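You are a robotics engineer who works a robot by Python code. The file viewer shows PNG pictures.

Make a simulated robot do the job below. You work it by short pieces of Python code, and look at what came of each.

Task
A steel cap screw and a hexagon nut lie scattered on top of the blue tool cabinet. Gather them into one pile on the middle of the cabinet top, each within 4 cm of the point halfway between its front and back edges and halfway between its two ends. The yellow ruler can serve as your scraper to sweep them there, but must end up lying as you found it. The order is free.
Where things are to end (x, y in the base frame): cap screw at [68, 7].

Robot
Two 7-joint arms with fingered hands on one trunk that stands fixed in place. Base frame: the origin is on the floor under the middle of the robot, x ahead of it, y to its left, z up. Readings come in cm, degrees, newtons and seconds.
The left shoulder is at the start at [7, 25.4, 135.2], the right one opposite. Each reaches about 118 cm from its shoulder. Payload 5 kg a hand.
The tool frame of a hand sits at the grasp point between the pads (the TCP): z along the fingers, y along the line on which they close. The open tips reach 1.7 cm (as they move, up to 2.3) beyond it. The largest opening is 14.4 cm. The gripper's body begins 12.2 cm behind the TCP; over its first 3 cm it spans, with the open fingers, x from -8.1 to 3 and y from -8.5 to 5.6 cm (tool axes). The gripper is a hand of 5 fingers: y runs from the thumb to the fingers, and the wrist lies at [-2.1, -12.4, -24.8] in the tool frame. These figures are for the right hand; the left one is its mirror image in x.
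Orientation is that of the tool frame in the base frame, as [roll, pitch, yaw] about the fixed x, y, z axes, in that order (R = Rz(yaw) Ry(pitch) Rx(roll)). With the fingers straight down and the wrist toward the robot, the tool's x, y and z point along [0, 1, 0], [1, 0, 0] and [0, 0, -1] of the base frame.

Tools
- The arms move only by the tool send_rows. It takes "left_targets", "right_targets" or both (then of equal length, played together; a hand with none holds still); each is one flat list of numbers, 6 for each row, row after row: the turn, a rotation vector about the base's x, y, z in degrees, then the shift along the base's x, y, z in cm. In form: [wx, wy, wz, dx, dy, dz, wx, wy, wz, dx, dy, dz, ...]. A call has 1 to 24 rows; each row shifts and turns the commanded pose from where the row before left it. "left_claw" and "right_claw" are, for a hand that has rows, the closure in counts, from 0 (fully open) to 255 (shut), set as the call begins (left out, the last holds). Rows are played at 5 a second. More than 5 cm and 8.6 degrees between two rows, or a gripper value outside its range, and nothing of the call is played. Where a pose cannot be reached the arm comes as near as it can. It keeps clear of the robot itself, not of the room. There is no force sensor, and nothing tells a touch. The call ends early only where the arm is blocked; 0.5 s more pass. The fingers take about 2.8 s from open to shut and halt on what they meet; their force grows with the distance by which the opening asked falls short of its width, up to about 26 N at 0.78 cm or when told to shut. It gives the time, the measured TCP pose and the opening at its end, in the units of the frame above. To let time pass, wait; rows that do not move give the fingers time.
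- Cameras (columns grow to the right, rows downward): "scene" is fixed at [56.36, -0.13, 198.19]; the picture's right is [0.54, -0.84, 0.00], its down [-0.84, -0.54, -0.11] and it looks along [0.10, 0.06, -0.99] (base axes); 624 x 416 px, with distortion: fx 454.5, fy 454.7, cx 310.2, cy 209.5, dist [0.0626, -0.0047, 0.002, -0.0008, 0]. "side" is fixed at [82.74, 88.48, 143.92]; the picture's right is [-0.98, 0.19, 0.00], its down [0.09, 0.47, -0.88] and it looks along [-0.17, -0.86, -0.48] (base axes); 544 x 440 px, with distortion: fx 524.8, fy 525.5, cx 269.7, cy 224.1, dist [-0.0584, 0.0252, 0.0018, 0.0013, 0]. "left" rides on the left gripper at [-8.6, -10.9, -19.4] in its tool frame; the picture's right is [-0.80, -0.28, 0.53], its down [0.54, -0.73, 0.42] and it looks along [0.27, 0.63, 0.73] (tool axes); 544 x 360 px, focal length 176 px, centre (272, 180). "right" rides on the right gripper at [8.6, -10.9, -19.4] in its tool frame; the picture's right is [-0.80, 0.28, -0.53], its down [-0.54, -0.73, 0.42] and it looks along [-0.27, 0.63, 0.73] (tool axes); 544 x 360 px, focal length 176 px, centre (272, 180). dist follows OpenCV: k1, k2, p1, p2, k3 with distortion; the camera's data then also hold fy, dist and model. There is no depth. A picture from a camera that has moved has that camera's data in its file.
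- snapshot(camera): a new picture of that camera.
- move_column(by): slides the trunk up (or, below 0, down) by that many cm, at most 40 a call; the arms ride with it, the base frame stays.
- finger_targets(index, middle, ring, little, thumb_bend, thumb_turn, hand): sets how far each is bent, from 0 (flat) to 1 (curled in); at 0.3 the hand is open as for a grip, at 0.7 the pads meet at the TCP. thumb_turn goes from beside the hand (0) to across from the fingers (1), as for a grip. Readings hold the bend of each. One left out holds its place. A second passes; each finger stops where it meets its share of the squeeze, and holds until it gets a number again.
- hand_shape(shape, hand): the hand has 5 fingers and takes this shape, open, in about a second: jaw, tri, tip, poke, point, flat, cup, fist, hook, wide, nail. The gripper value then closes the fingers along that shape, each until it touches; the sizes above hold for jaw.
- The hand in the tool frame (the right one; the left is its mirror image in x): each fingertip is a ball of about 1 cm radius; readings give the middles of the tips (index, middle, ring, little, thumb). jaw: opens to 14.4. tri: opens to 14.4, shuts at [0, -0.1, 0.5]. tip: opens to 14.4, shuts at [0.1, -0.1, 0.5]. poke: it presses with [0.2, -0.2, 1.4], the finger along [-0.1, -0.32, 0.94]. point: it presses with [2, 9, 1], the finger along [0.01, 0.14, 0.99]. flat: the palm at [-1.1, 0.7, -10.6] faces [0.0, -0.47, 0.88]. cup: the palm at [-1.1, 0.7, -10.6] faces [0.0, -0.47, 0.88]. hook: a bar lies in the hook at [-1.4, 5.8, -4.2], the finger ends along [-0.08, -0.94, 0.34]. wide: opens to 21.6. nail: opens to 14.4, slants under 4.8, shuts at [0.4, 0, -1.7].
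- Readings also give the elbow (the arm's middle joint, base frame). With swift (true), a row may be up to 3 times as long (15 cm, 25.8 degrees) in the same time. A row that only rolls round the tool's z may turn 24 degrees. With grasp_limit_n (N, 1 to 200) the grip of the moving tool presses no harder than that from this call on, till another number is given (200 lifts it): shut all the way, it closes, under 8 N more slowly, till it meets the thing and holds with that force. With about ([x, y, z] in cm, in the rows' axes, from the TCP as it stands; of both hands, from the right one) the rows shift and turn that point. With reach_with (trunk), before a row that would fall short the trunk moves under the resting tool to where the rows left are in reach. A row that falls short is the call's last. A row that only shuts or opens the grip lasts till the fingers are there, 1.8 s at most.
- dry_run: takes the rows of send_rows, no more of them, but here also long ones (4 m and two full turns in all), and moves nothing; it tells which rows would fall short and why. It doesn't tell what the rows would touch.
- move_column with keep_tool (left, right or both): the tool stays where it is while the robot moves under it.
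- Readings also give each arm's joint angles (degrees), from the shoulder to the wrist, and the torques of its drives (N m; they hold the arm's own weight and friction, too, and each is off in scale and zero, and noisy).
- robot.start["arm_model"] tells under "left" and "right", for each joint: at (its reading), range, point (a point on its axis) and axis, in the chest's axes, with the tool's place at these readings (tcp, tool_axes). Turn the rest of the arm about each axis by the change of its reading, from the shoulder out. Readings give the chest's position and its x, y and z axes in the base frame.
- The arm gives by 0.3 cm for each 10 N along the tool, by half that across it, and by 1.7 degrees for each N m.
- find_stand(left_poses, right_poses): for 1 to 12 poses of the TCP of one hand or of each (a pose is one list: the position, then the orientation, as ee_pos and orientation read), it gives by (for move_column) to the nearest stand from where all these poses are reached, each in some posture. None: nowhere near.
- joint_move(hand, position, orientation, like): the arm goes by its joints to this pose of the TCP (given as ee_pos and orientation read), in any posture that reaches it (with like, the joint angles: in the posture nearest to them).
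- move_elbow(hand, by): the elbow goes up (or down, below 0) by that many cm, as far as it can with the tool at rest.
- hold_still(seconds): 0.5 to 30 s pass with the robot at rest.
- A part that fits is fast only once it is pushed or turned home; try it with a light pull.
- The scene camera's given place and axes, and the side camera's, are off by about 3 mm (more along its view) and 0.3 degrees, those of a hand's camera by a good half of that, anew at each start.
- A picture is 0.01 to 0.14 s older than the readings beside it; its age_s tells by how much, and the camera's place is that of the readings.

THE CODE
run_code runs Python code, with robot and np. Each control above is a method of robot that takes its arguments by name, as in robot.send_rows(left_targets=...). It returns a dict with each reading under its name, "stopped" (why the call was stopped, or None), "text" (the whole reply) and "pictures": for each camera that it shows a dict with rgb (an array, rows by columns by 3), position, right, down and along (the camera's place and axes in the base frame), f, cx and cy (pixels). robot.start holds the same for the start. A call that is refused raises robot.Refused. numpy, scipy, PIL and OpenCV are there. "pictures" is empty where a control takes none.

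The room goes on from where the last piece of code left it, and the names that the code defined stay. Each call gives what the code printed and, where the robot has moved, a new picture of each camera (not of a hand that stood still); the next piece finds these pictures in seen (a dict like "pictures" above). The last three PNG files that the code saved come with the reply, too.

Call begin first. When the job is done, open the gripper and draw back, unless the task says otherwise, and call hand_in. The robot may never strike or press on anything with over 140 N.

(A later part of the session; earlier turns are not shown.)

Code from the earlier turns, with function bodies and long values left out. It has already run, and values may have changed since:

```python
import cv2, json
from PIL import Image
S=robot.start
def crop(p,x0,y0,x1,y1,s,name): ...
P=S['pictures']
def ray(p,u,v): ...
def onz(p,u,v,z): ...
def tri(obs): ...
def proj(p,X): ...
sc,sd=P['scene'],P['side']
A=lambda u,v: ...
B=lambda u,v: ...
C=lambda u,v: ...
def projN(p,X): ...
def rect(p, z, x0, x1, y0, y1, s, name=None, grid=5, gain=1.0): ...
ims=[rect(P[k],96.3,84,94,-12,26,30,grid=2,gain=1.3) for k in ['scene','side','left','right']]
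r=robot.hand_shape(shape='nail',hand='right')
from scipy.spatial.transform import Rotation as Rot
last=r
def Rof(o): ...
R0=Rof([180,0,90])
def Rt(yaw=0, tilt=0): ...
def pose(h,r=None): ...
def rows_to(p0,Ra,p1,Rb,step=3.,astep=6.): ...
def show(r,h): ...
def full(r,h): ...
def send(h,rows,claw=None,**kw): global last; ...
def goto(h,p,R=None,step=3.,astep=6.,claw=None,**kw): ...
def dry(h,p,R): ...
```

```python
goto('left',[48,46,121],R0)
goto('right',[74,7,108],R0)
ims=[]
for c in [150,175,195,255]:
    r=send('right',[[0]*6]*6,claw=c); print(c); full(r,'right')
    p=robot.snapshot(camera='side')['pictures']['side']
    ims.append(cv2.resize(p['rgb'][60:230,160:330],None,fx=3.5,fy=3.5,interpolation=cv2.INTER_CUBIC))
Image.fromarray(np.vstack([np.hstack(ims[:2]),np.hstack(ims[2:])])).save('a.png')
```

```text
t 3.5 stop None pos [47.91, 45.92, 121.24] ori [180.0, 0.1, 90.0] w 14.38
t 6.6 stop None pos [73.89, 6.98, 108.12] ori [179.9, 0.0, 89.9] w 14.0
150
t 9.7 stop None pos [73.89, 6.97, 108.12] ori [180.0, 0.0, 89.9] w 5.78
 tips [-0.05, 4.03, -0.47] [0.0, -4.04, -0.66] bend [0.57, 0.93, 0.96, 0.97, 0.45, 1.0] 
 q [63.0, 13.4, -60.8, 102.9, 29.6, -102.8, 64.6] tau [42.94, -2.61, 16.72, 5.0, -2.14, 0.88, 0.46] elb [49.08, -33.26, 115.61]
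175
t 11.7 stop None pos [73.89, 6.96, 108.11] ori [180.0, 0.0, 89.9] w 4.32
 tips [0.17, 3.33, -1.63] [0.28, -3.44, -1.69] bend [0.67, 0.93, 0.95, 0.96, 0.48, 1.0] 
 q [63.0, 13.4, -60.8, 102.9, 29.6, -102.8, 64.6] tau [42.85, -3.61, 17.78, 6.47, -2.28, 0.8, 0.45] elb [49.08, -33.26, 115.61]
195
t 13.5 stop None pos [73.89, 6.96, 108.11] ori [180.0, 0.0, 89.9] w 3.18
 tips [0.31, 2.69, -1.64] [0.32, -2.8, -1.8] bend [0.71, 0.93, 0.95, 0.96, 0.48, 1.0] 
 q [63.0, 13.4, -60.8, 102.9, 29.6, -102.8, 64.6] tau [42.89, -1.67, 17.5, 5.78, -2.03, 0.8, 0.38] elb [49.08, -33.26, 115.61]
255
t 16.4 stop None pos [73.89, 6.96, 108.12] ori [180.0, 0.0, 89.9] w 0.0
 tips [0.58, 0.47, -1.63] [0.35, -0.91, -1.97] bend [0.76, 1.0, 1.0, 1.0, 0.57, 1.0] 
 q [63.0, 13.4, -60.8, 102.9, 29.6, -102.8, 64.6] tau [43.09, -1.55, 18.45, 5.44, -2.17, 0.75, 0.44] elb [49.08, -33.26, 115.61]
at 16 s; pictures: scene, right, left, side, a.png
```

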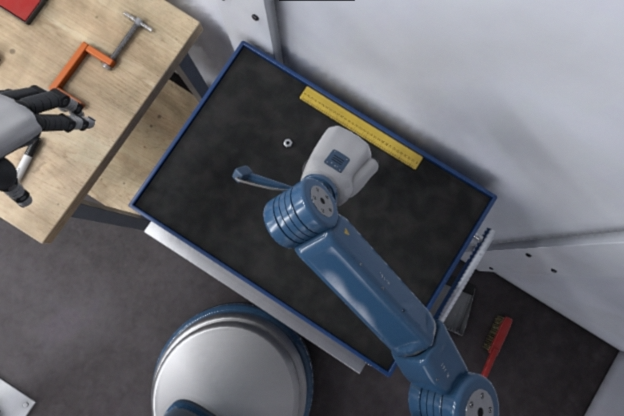

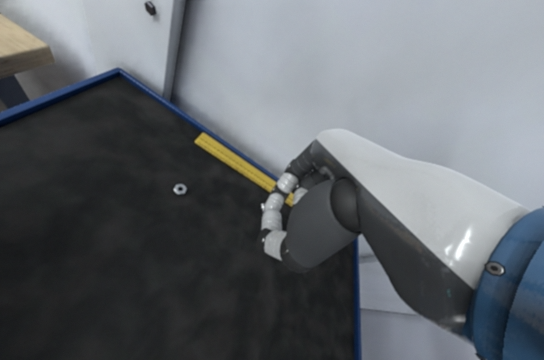

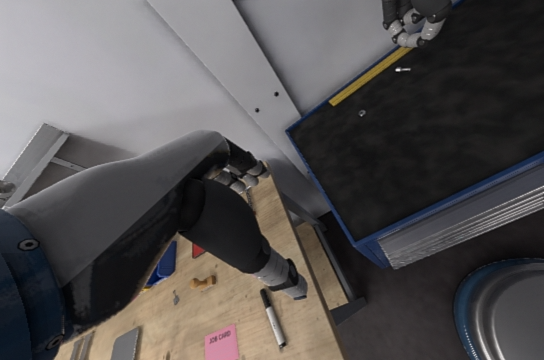

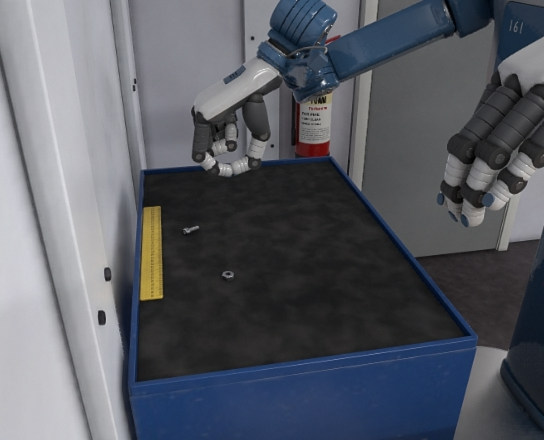

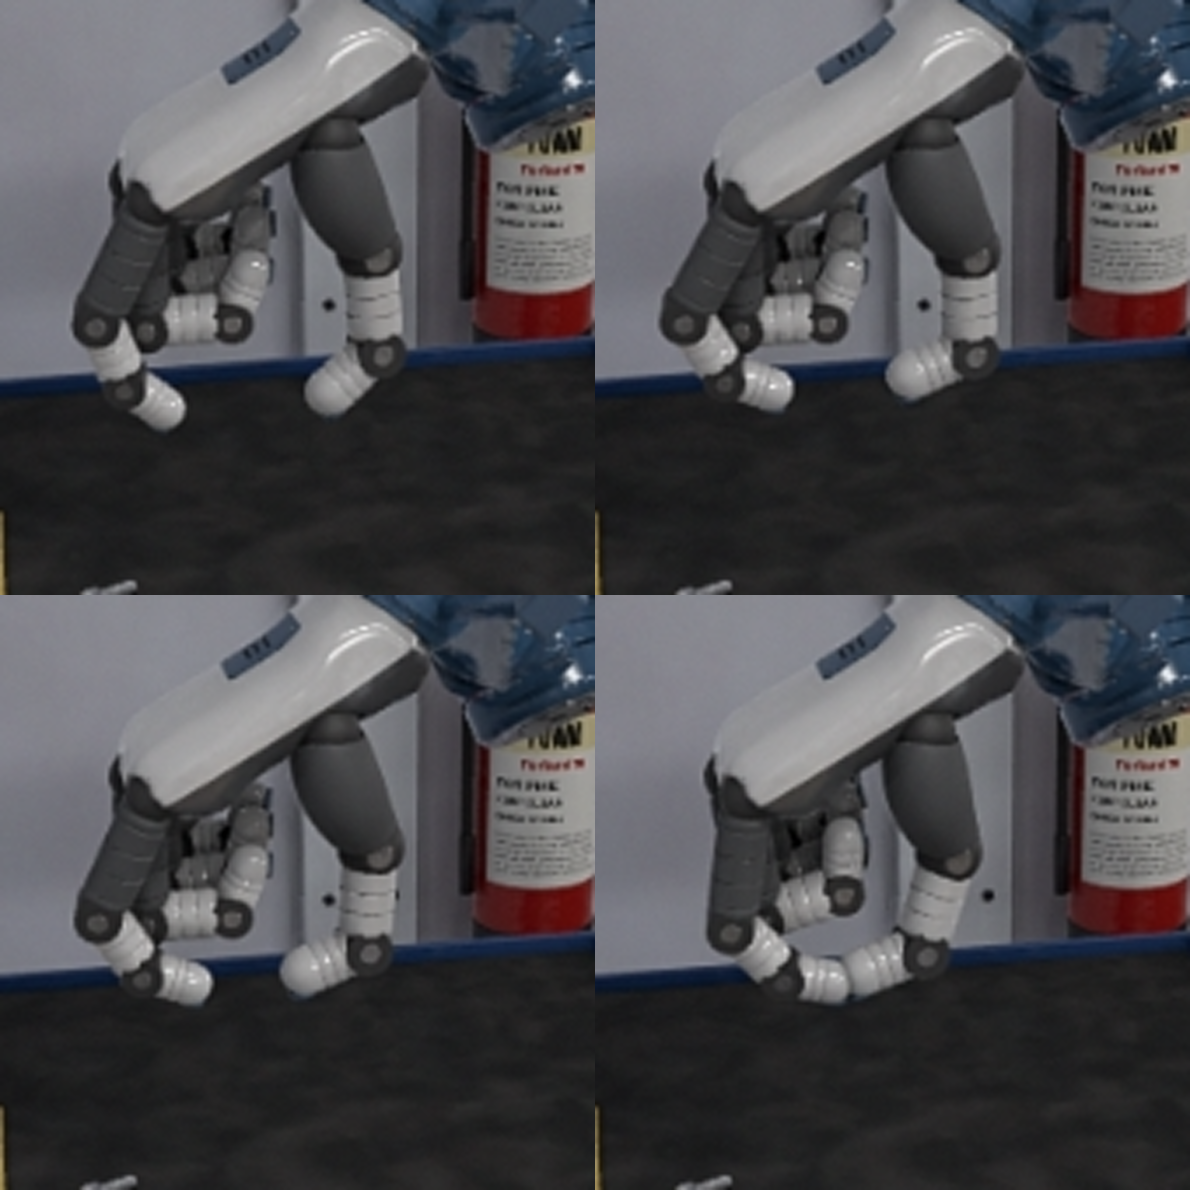

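```python
send('right',[[0]*6]*3,claw=120)
last=robot.hand_shape(shape='poke',hand='right'); full(last,'right'); print(last['right_fingertips'])
RP=Rt(0,22)
goto('right',[84,7,103],RP)
full(last,'right')
def tips(h='right',r=None):
    r=r or last
    p,R=pose(h,r); return p+R.apply(np.array(r[h+'_fingertips']))
print(tips())
def snap(c): return robot.snapshot(camera=c)['pictures'][c]
p=snap('side'); crop(p,100,100,300,320,5,'a.png'); print(proj(p,tips()[0]))
```

```text
t 19.6 stop None pos [73.76, 6.94, 108.24] ori [179.9, 0.0, 89.9] w 0.0
 tips [0.25, 0.5, 0.61] [1.68, -0.05, -5.11] bend [0.68, 0.92, 0.92, 0.94, 1.0, 0.92] 
 q [62.9, 13.5, -60.8, 103.0, 29.5, -102.9, 64.7] tau [43.58, -2.28, 16.74, 5.14, -2.08, 0.77, 0.52] elb [48.73, -33.2, 115.98]
[[0.25, 0.5, 0.61], [-1.31, -0.47, -6.37], [-3.57, -1.08, -7.05], [-5.28, -1.13, -8.32], [1.68, -0.05, -5.11]]
t 20.9 stop None pos [84.19, 6.95, 102.72] ori [158.5, 0.1, 90.1] w 0.0
t 20.9 stop None pos [84.19, 6.95, 102.72] ori [158.5, 0.1, 90.1] w 0.0
 tips [0.3, 0.07, 0.5] [0.85, -0.34, -5.81] bend [0.71, 0.93, 0.95, 0.96, 1.0, 1.0] 
 q [59.9, 15.9, -69.7, 97.2, 6.6, -82.6, 69.6] tau [44.1, -2.17, 17.64, 6.24, -2.74, 1.01, 0.43] elb [47.15, -34.76, 113.61]
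[[ 84.44   7.25 102.28]
 [ 81.18   5.65 108.76]
 [ 80.38   3.42 109.74]
 [ 79.93   1.71 110.39]
 [ 81.74   7.8  108.  ]]
[170.78 214.79]
at 21 s; pictures: scene, right, side, a.png
```

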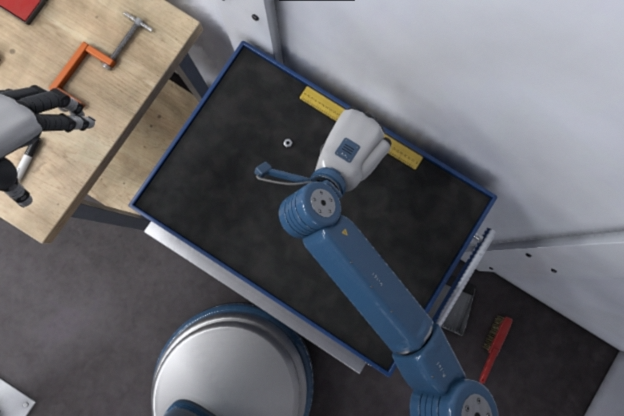

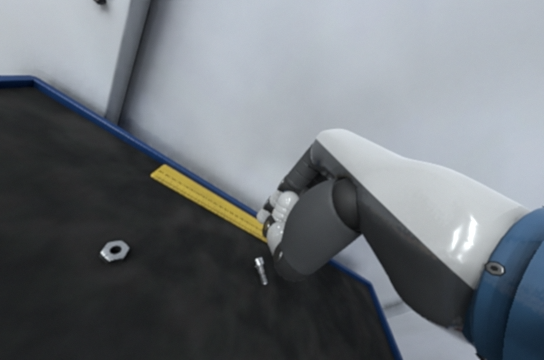

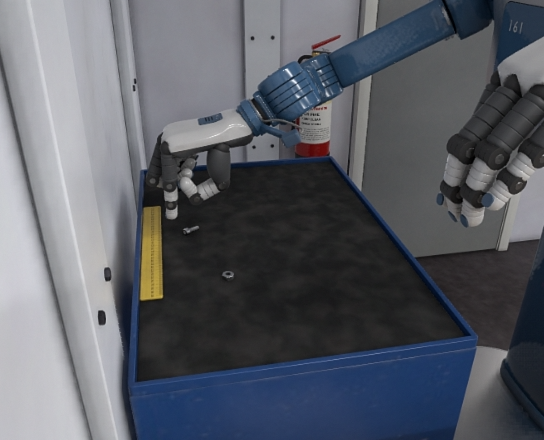

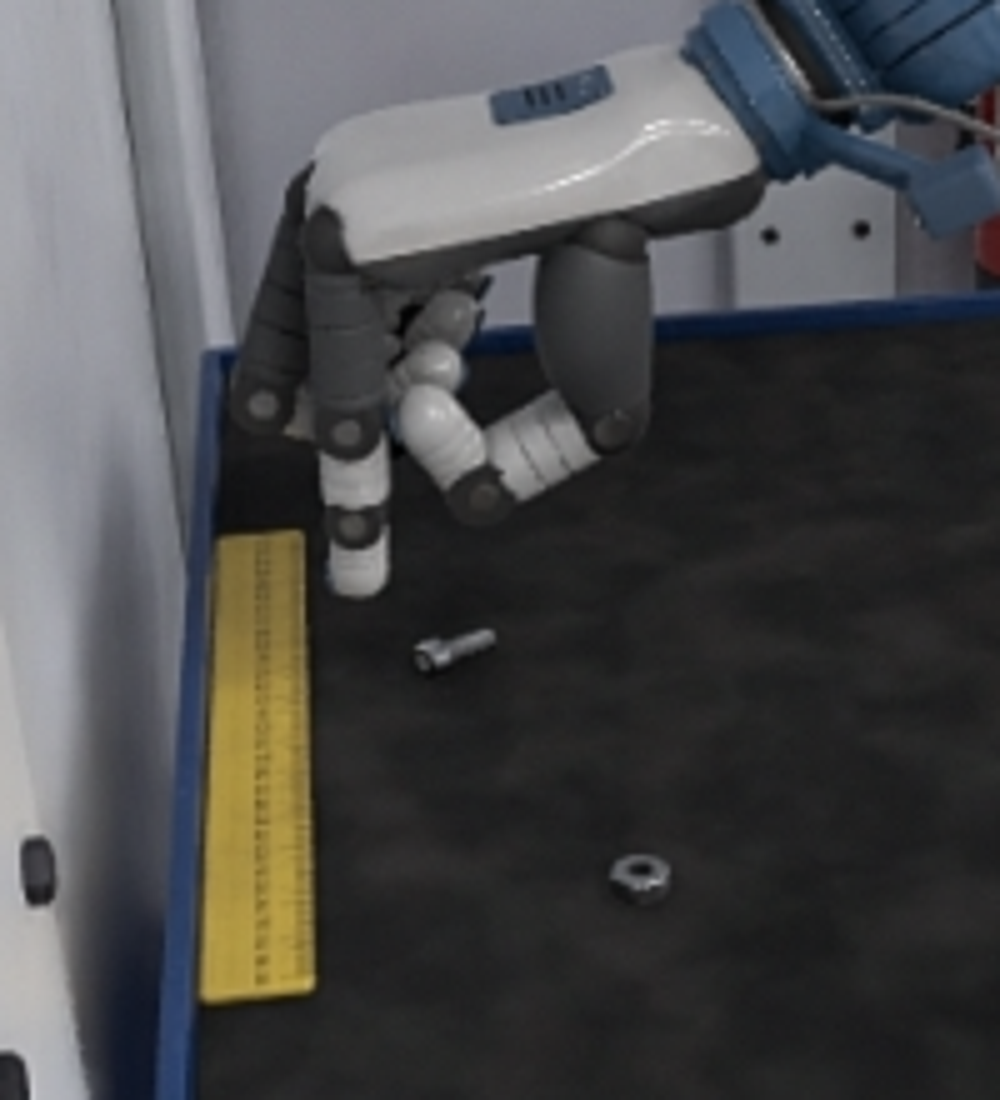

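```python
goto('right',[88.2,6.8,99.2],RP,step=1.0)
last=robot.hold_still(seconds=0.5); full(last,'right'); print(tips()[0])
z0=last['right_ee_pos'][2]
for i in range(1,13):
    r=send('right',[[0,0,0,0,0,-0.15],[0]*6])
    dz=r['right_ee_pos'][2]-(z0-0.15*i)
    print(i,'cmd %.2f'%(z0-0.15*i),r['right_ee_pos'],r['right_orientation'],'dz %.2f'%dz,r['right_fingertips'][0],tips()[0],r['right_joint torques'])
    if dz>0.13: break
p=snap('side'); crop(p,100,140,260,320,6,'a.png')
```

```text
t 22.5 stop None pos [88.17, 6.82, 99.31] ori [157.4, -0.2, 90.1] w 0.0
t 23.0 stop None pos [88.18, 6.81, 99.3] ori [157.4, -0.2, 90.0] w 0.0
 tips [0.3, 0.07, 0.5] [0.85, -0.34, -5.81] bend [0.71, 0.93, 0.95, 0.96, 1.0, 1.0] 
 q [59.1, 14.7, -70.5, 89.7, 4.4, -75.4, 70.3] tau [43.73, -2.27, 17.61, 7.75, -2.94, 0.88, 0.43] elb [47.17, -34.17, 112.84]
[88.44  7.11 98.87]
1 cmd 99.15 [88.15, 6.66, 99.12] [157.5, -0.1, 90.1] dz -0.03 [0.3, 0.07, 0.5] [88.41  6.96 98.69] [46.15, -2.53, 18.35, 8.69, -2.71, 0.86, 0.37]
2 cmd 99.00 [87.99, 6.78, 98.97] [157.4, -0.1, 90.1] dz -0.03 [0.3, 0.07, 0.5] [88.25  7.08 98.54] [44.55, -2.42, 19.19, 7.82, -2.94, 0.84, 0.52]
3 cmd 98.85 [88.07, 6.84, 98.85] [157.5, -0.2, 90.1] dz 0.00 [0.3, 0.07, 0.5] [88.33  7.14 98.42] [45.55, -3.68, 18.51, 6.66, -2.98, 0.98, 0.44]
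4 cmd 98.70 [88.11, 6.87, 98.73] [157.4, -0.1, 90.0] dz 0.03 [0.3, 0.07, 0.5] [88.37  7.17 98.3 ] [45.3, -1.29, 18.33, 7.52, -2.96, 0.82, 0.46]
5 cmd 98.55 [88.1, 6.82, 98.49] [157.6, -0.1, 90.1] dz -0.06 [0.3, 0.07, 0.5] [88.35  7.12 98.05] [45.36, -2.79, 18.88, 8.4, -2.92, 0.82, 0.51]
6 cmd 98.40 [88.14, 6.9, 98.34] [157.4, -0.2, 90.1] dz -0.06 [0.3, 0.07, 0.5] [88.4   7.2  97.91] [43.85, -2.91, 18.05, 7.7, -2.95, 0.94, 0.6]
7 cmd 98.25 [88.18, 6.88, 98.36] [157.5, -0.2, 90.1] dz 0.11 [0.3, 0.07, 0.5] [88.44  7.18 97.93] [44.79, -2.65, 18.22, 8.67, -2.97, 0.97, 0.44]
8 cmd 98.10 [88.02, 6.84, 97.96] [157.5, -0.2, 90.1] dz -0.14 [0.3, 0.07, 0.5] [88.28  7.14 97.53] [43.6, -3.25, 19.37, 7.27, -2.88, 0.83, 0.49]
9 cmd 97.95 [88.05, 6.76, 97.87] [157.5, -0.2, 90.1] dz -0.08 [0.3, 0.07, 0.5] [88.31  7.06 97.44] [43.89, -2.03, 19.27, 9.12, -2.94, 0.91, 0.3]
10 cmd 97.80 [88.0, 7.0, 97.82] [157.5, -0.2, 90.1] dz 0.02 [0.3, 0.07, 0.5] [88.26  7.3  97.39] [43.88, -2.7, 17.9, 7.99, -3.02, 0.68, 0.45]
11 cmd 97.65 [88.13, 6.93, 97.69] [157.5, -0.2, 90.1] dz 0.04 [0.3, 0.07, 0.5] [88.39  7.23 97.26] [44.86, -2.44, 18.27, 8.71, -3.01, 0.74, 0.48]
12 cmd 97.50 [88.27, 6.88, 97.51] [157.5, -0.2, 90.1] dz 0.01 [0.3, 0.07, 0.5] [88.53  7.18 97.08] [45.01, -1.38, 18.59, 8.82, -2.66, 0.69, 0.34]
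at 30 s; pictures: scene, right, side, a.png
```

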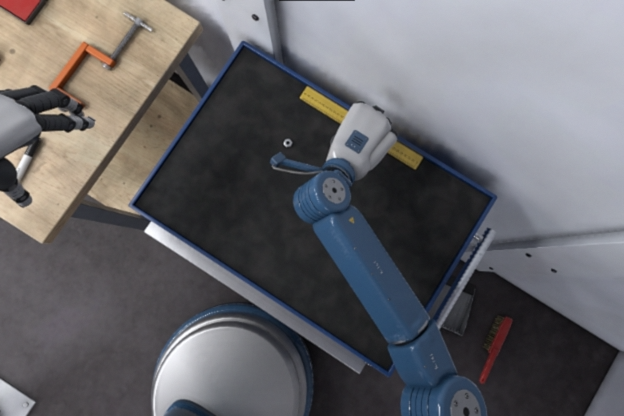

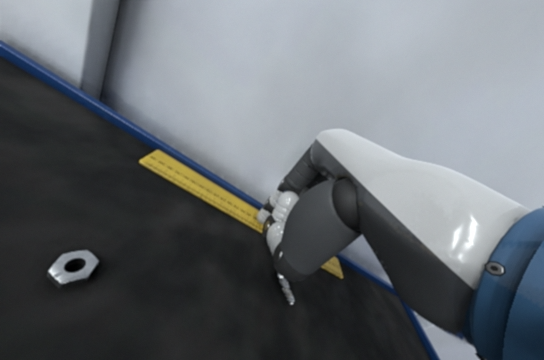

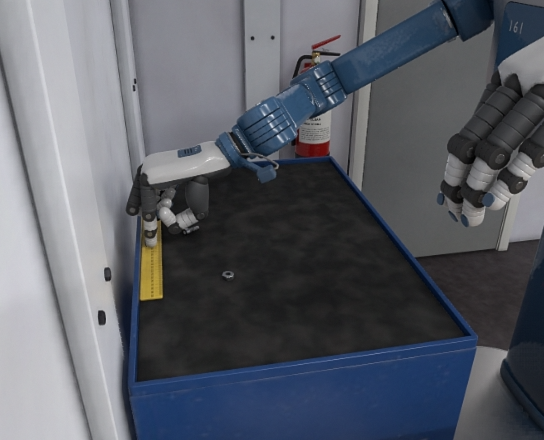

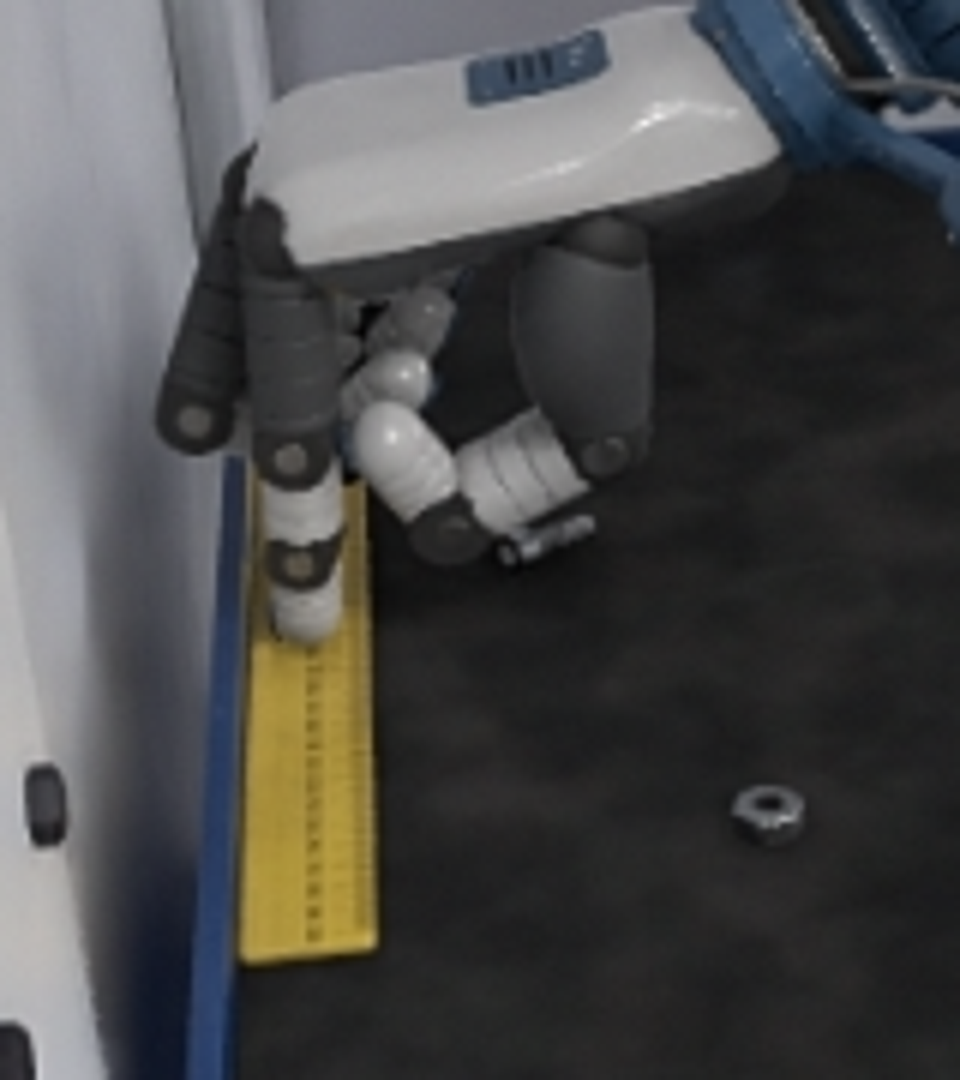

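```python
AM=S['arm_model']
def jac(h,r,pt=None):
    m=AM[h]; q=np.array(r[h+'_joint angles'])-np.array(m['at'])
    pts=np.array(m['point'],float); ax=np.array(m['axis'],float); tcp=np.array(m['tcp'],float)
    for i in range(7):
        Ri=Rot.from_rotvec(ax[i]*np.radians(q[i])); c=pts[i].copy()
        if i<6:
            pts[i+1:]=Ri.apply(pts[i+1:]-c)+c; ax[i+1:]=Ri.apply(ax[i+1:])
        tcp=Ri.apply(tcp-c)+c
    return np.array([np.cross(ax[i],(tcp-pts[i])/100) for i in range(7)])
print(jac('right',last))
def tau(h='right',n=4):
    global last
    T=[]
    for i in range(n):
        last=robot.hold_still(seconds=0.5); T.append(last[h+'_joint torques'])
    return np.mean(T,0)
SIG=np.array([.8,.6,.6,.7,.1,.1,.08])
def force(t,t0,h='right'):
    J=jac(h,last); return np.linalg.lstsq(J/SIG[:,None],-(np.array(t)-t0)/SIG,rcond=None)[0]
t0=np.array([44.3,-2.7,18.6,8.0,-2.96,0.84,0.46])
t=tau(); print(t,force(t,t0))
for i in range(2):
    r=send('right',[[0,0,0,0,0,-0.1],[0]*6]); t=tau(); show(last,'right'); print(last['right_fingertips'][0],t,force(t,t0))
```

```text
[[ 0.37 -0.    0.81]
 [ 0.27 -0.88 -0.17]
 [ 0.26 -0.11  0.47]
 [-0.3   0.4   0.3 ]
 [-0.17  0.1  -0.18]
 [ 0.04  0.26  0.08]
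 [ 0.01  0.05  0.02]]
[43.89 -1.99 18.29  7.94 -2.75  0.78  0.36] [0.16 0.13 0.86]
t 34.6 stop None pos [88.11, 6.95, 97.37] ori [157.5, -0.2, 90.1] w 0.0
[0.36, -0.24, 0.34] [42.8  -2.58 15.91  7.23 -2.08  0.6   0.39] [ 1.27 -0.28  3.25]
t 37.5 stop None pos [88.29, 6.94, 97.61] ori [157.2, -0.3, 89.9] w 0.0
[0.28, 0.29, 0.51] [41.64 -2.07 16.47  6.17 -2.    0.47  0.22] [0.57 0.08 4.45]
at 38 s; pictures: scene, side
```

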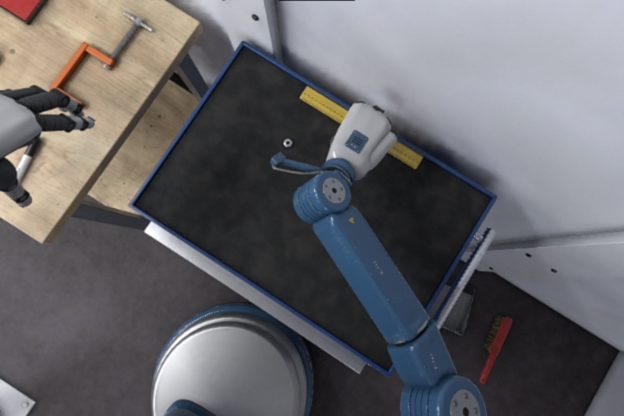

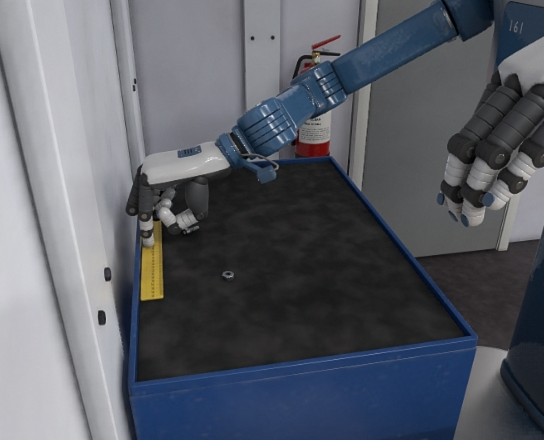

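```python
print(tips()[0])
p=snap('side'); a=cv2.resize(p['rgb'][190:310,120:220],None,fx=6,fy=6,interpolation=cv2.INTER_CUBIC)
r=send('right',[[0,0,0,-0.2,0,0]]*10); t=tau(n=2); show(last,'right'); print(last['right_fingertips'][0],tips()[0],t,force(t,t0))
p=snap('side'); b=cv2.resize(p['rgb'][190:310,120:220],None,fx=6,fy=6,interpolation=cv2.INTER_CUBIC)
Image.fromarray(np.hstack([a,b])).save('a.png')
```

```text
[88.76  7.22 97.25]
t 42.1 stop None pos [86.0, 7.0, 97.48] ori [157.2, -0.2, 90.1] w 0.0
[0.31, 0.41, 0.56] [86.59  7.31 97.12] [39.31 -0.81 16.27  5.5  -2.    0.2   0.3 ] [-0.91  0.71  6.3 ]
at 42 s; pictures: scene, right, side, a.png
```

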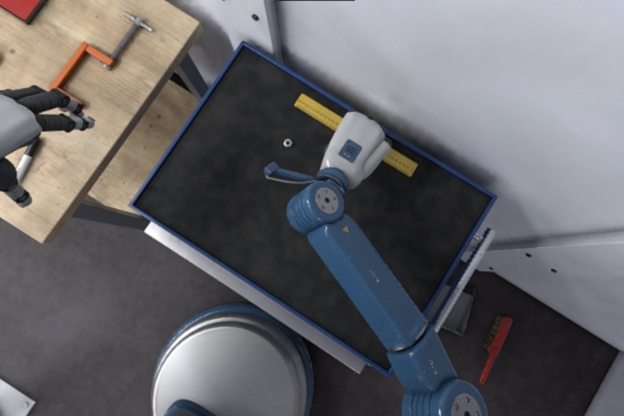

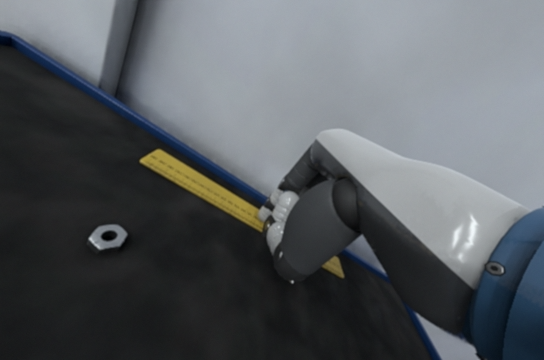

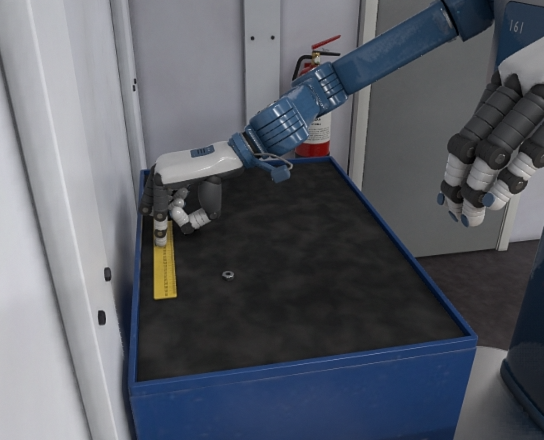

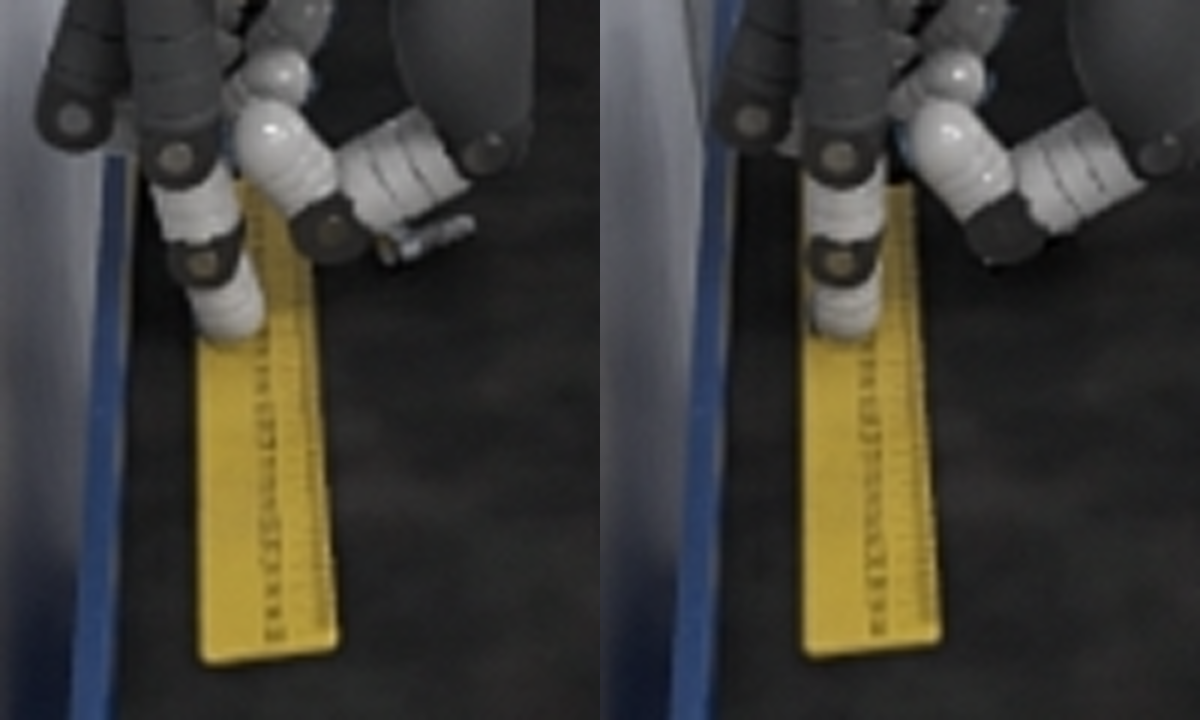

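```python
for i in range(6):
    last=robot.hold_still(seconds=0.5); print(last['time'],last['right_ee_pos'],last['right_fingertips'][0],last['right_bend'],force(last['right_joint torques'],t0))
p=snap('scene'); rect(p,96.3,60,95,-15,30,25,'a.png',gain=1.3)
p=snap('side'); crop(p,100,140,260,320,6,'b.png')
```

```text
42.6 [86.14, 6.98, 97.46] [0.31, 0.41, 0.56] [0.7, 0.93, 0.95, 0.96, 1.0, 1.0] [0.06 1.54 5.96]
43.2 [86.14, 6.93, 97.48] [0.32, 0.15, 0.31] [0.71, 0.93, 0.95, 0.96, 1.0, 1.0] [2.11 0.41 6.66]
43.7 [86.14, 6.93, 97.46] [0.37, -0.21, 0.38] [0.71, 0.93, 0.95, 0.96, 1.0, 1.0] [ 2.57 -0.48  5.54]
44.2 [86.13, 6.83, 97.41] [0.44, -0.54, 0.32] [0.72, 0.93, 0.95, 0.96, 1.0, 1.0] [-0.71 -0.3   7.27]
44.7 [86.12, 6.84, 97.43] [0.38, -0.25, 0.16] [0.72, 0.93, 0.95, 0.96, 1.0, 1.0] [3.29 0.33 5.17]
45.2 [86.14, 6.83, 97.45] [0.39, -0.52, 0.14] [0.73, 0.93, 0.95, 0.96, 1.0, 1.0] [3.55 0.6  5.73]
at 45 s; pictures: scene, side, a.png, b.png
```

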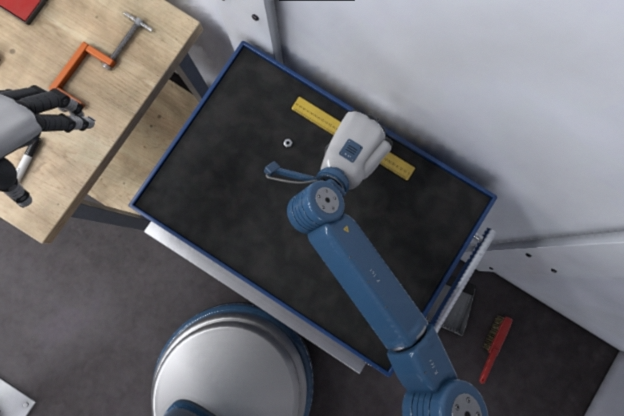

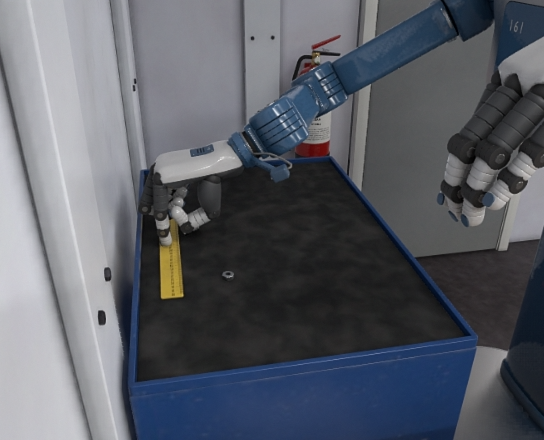

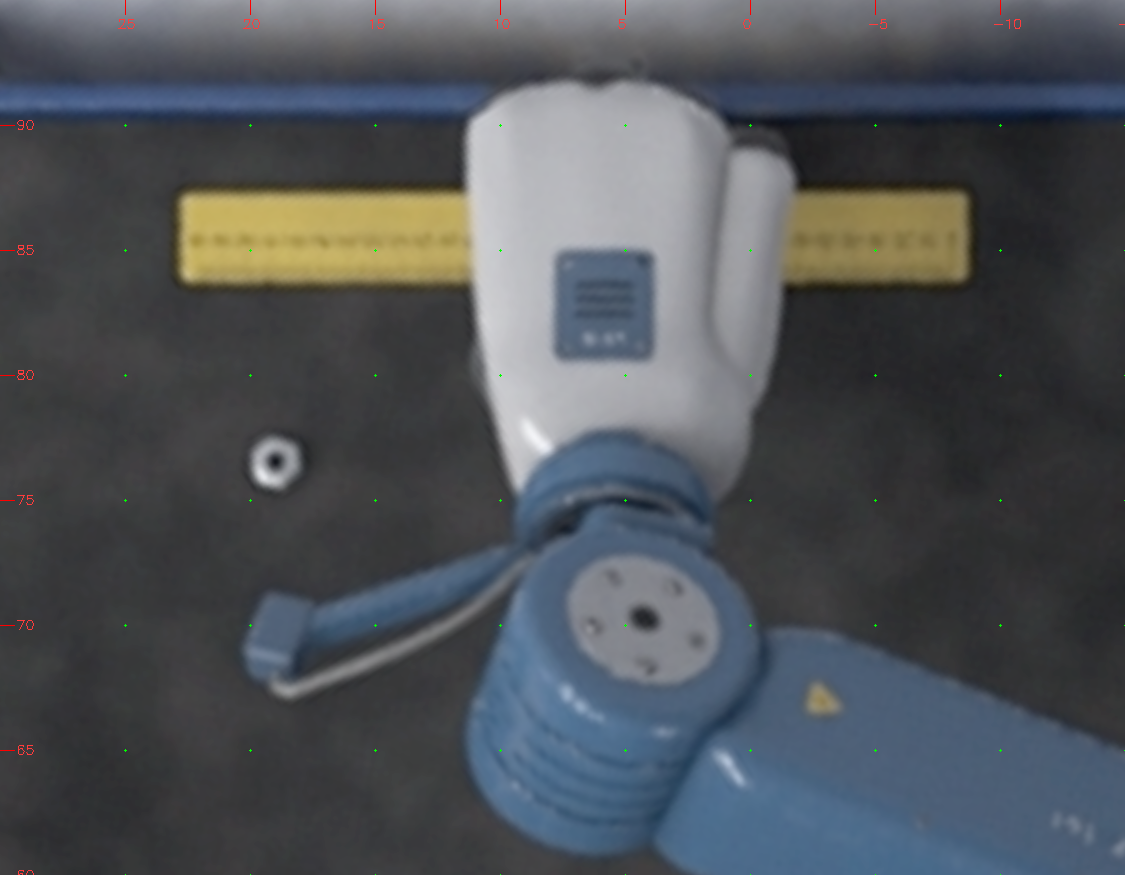

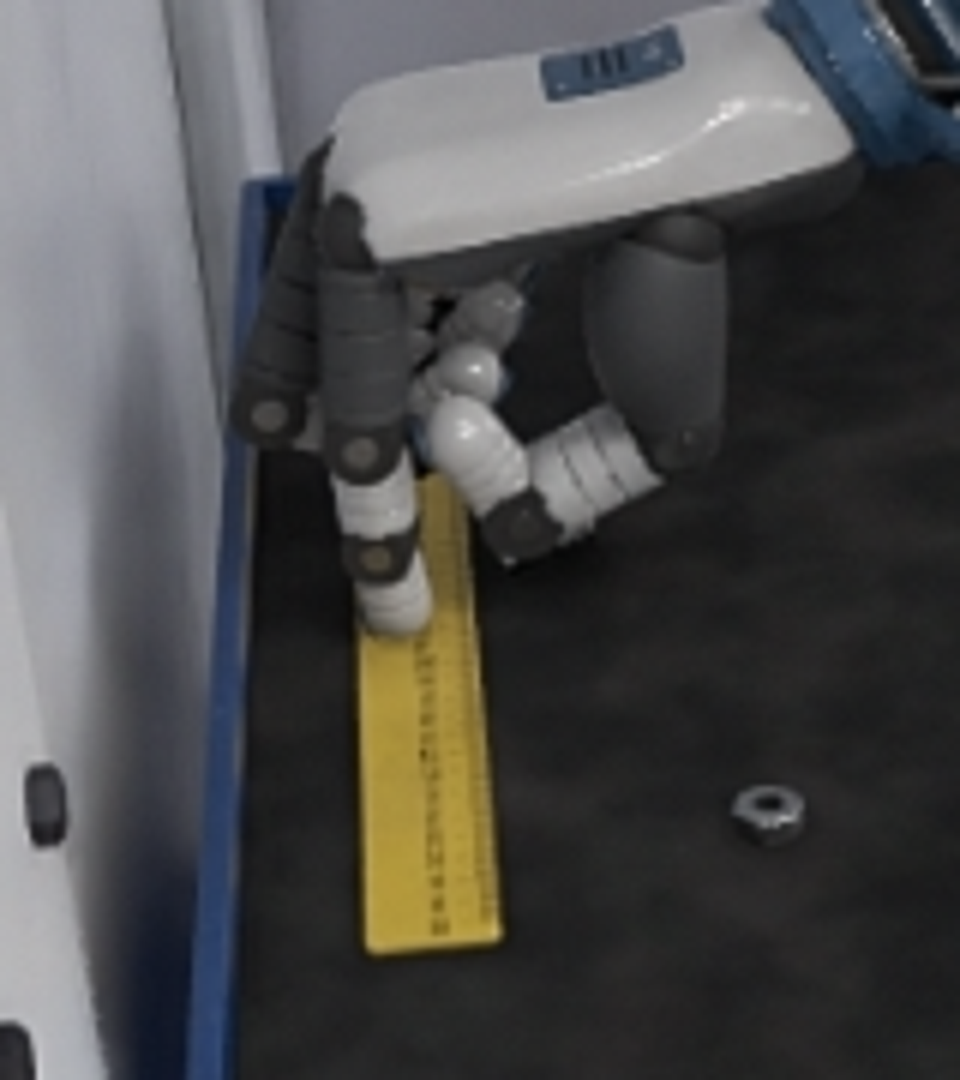

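```python
send('right',[[0,0,0,0,0,0.4]]*4); last=robot.hold_still(seconds=1.0); full(last,'right'); print(tips()[0])
def ruler(p=None,z=96.3,verbose=True):
    p=p or snap('scene')
    im=rect(p,z,45,92,-27,41,10,grid=0)
    hsv=cv2.cvtColor(im,cv2.COLOR_RGB2HSV)
    m=(hsv[...,0]>18)&(hsv[...,0]<35)&(hsv[...,1]>110)&(hsv[...,2]>95)
    m=cv2.morphologyEx(m.astype(np.uint8),cv2.MORPH_OPEN,np.ones((9,9),np.uint8))
    n,lab,st,_=cv2.connectedComponentsWithStats(m)
    m=np.isin(lab,[i for i in range(1,n) if st[i,4]>400])
    rr,cc=np.nonzero(m); XY=np.stack([92-(rr+.5)/10,41-(cc+.5)/10],1).astype(np.float32)
    (cx,cy),(w,h),a=cv2.minAreaRect(XY)
    if w>h: w,h=h,w; a=a-90
    a=(a+90)%180-90
    if verbose: print('ruler centre %.2f %.2f size %.2f %.2f yaw %.1f'%(cx,cy,w,h,a))
    return np.array([cx,cy]),a,h
R_start=ruler(sc); c,a,_=ruler()
```

```text
t 47.5 stop None pos [86.1, 6.79, 98.8] ori [157.4, -0.2, 90.1] w 0.0
 tips [0.22, 0.08, 0.55] [0.78, -0.45, -5.76] bend [0.71, 0.93, 0.95, 0.96, 1.0, 1.0] 
 q [57.8, 15.5, -70.7, 92.8, 3.3, -77.3, 70.9] tau [44.69, -3.08, 18.67, 7.27, -2.89, 0.99, 0.42] elb [46.68, -34.86, 111.89]
[86.38  7.01 98.32]
ruler centre 88.55 6.85 size 3.40 31.40 yaw 0.0
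ruler centre 85.05 7.20 size 3.60 31.30 yaw 0.0
at 48 s; pictures: scene, right, side
```

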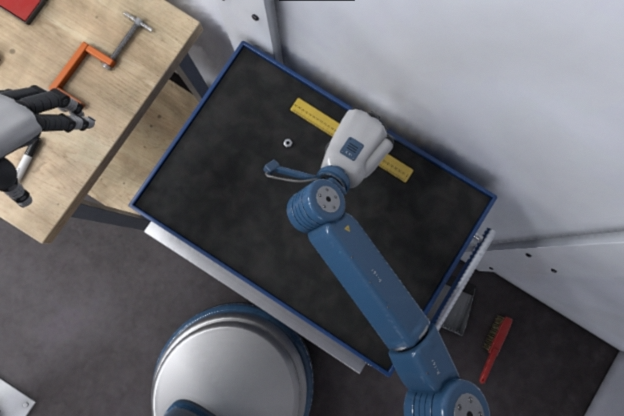

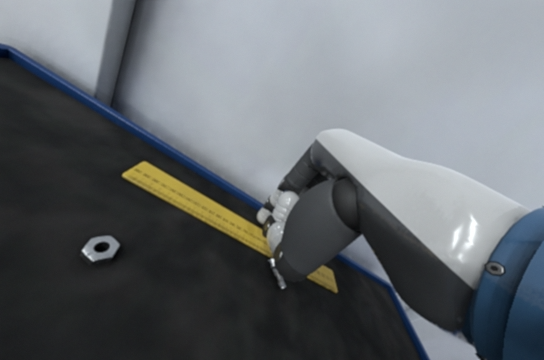

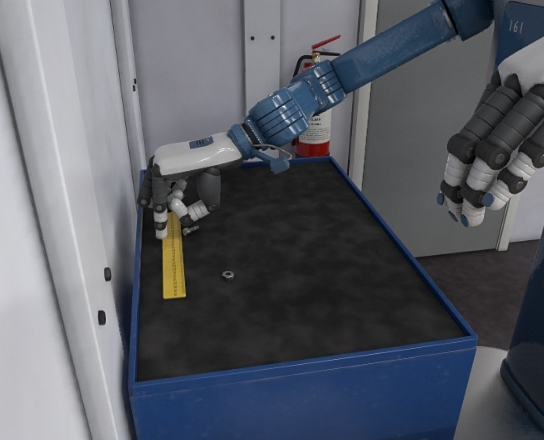

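```python
send('right',rows_to(*pose('right'),[85.0,7.0,98.8],RP,0.5)); last=robot.hold_still(seconds=0.5); show(last,'right')
t0=tau(n=3)
send('right',[[0,0,0,0,0,-0.29]]*5); show(last,'right'); print(last['right_fingertips'][0],force(last['right_joint torques'],t0))
send('right',[[0,0,0,0,0.3,0]]*10); show(last,'right'); print(last['right_fingertips'][0],force(last['right_joint torques'],t0))
send('right',[[0,0,0,-0.25,0,0]]*16); show(last,'right'); print(last['right_fingertips'][0],force(last['right_joint torques'],t0))
send('right',[[0,0,0,0,0,0.5]]*3+[[0,0,0,0,0,1.5]]*3); show(last,'right')
ruler()
p=snap('side'); crop(p,100,140,260,320,6,'b.png')
```

```text
t 49.0 stop None pos [84.96, 7.0, 98.9] ori [157.9, 0.0, 90.2] w 0.0
t 51.8 stop None pos [84.95, 7.13, 97.62] ori [157.9, 0.0, 90.2] w 0.0
[0.32, 0.27, 0.54] [ 0.1  -0.08  2.56]
t 54.2 stop None pos [84.9, 10.05, 97.61] ori [157.8, 0.0, 90.2] w 0.0
[0.32, 0.27, 0.54] [1.77 0.67 0.82]
t 57.9 stop None pos [80.98, 10.0, 97.47] ori [157.8, 0.0, 90.2] w 0.0
[0.35, 0.29, 0.52] [4.13 0.95 1.45]
t 59.6 stop None pos [80.9, 10.0, 103.5] ori [157.9, 0.0, 90.2] w 0.0
ruler centre 80.94 10.06 size 3.58 31.46 yaw 3.5
at 60 s; pictures: scene, right, side, b.png
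```

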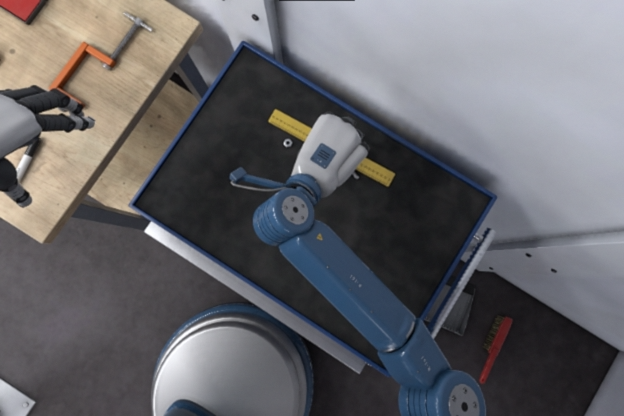

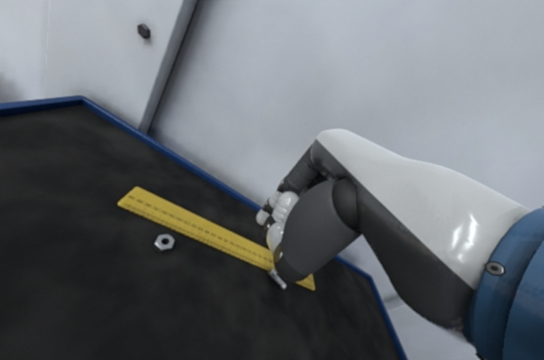

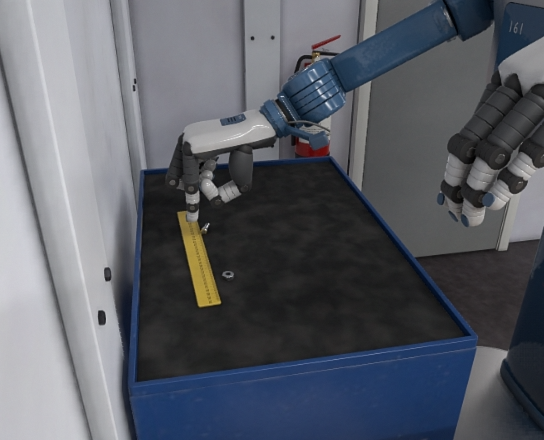

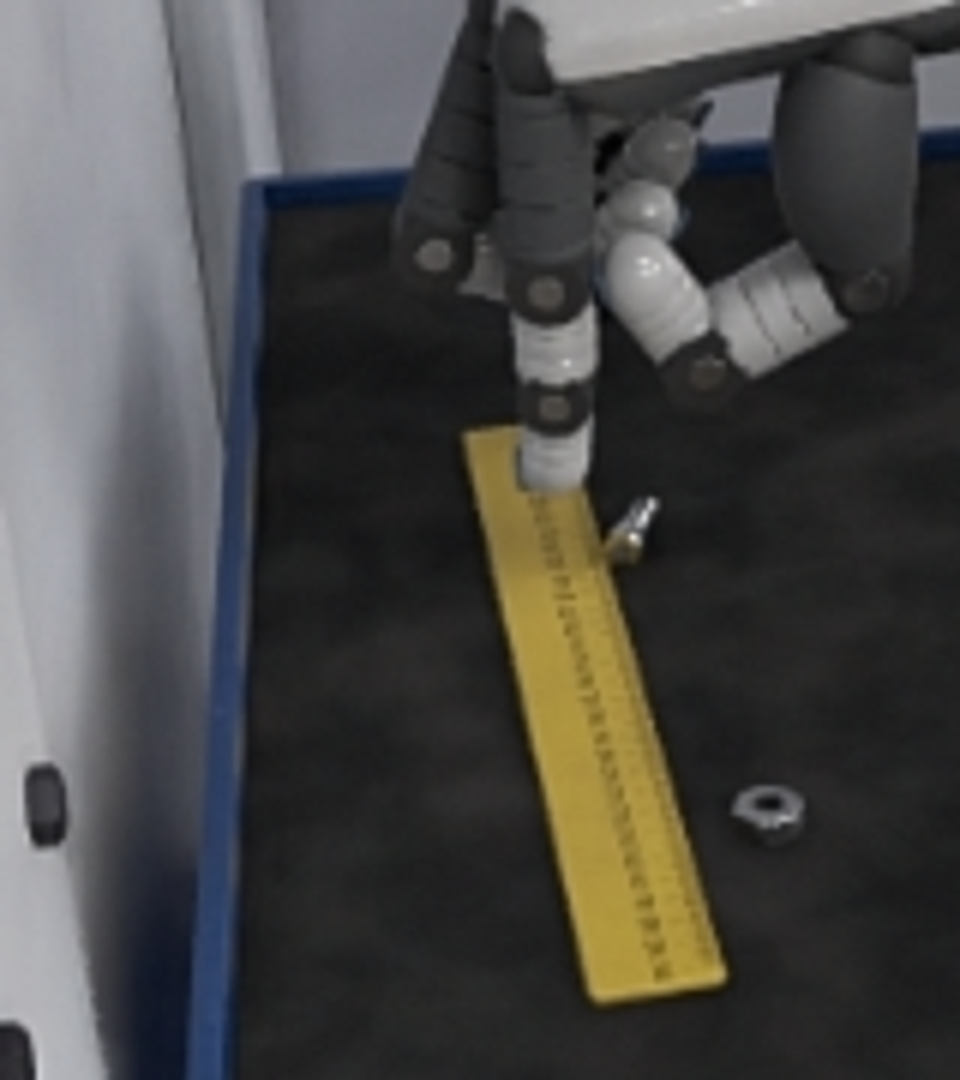

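```python
goto('right',[74,-14,108],R0)
last=robot.hand_shape(shape='nail',hand='right')
send('right',[[0]*6]*12,claw=170); full(last,'right')
p=snap('scene'); ruler(p); rect(p,96.3,60,95,-15,30,25,'a.png',gain=1.3)
q=snap('right'); rect(q,96.3,60,95,-15,30,25,'b.png',gain=1.3)
```

```text
t 61.9 stop None pos [74.02, -14.1, 108.0] ori [-179.9, 0.0, 89.9] w 0.0
t 66.9 stop None pos [73.91, -14.01, 107.91] ori [-179.8, 0.0, 89.8] w 4.56
 tips [0.21, 3.44, -1.56] [0.2, -3.59, -1.8] bend [0.66, 0.93, 0.95, 0.96, 0.48, 1.0] 
 q [59.2, 37.3, -54.4, 114.1, 39.4, -95.1, 57.4] tau [39.76, 5.78, 18.1, 4.84, -2.01, 1.14, 0.5] elb [41.61, -51.26, 117.17]
ruler centre 80.97 10.04 size 3.58 31.51 yaw 3.6
at 67 s; pictures: scene, right, side, a.png, b.png
```

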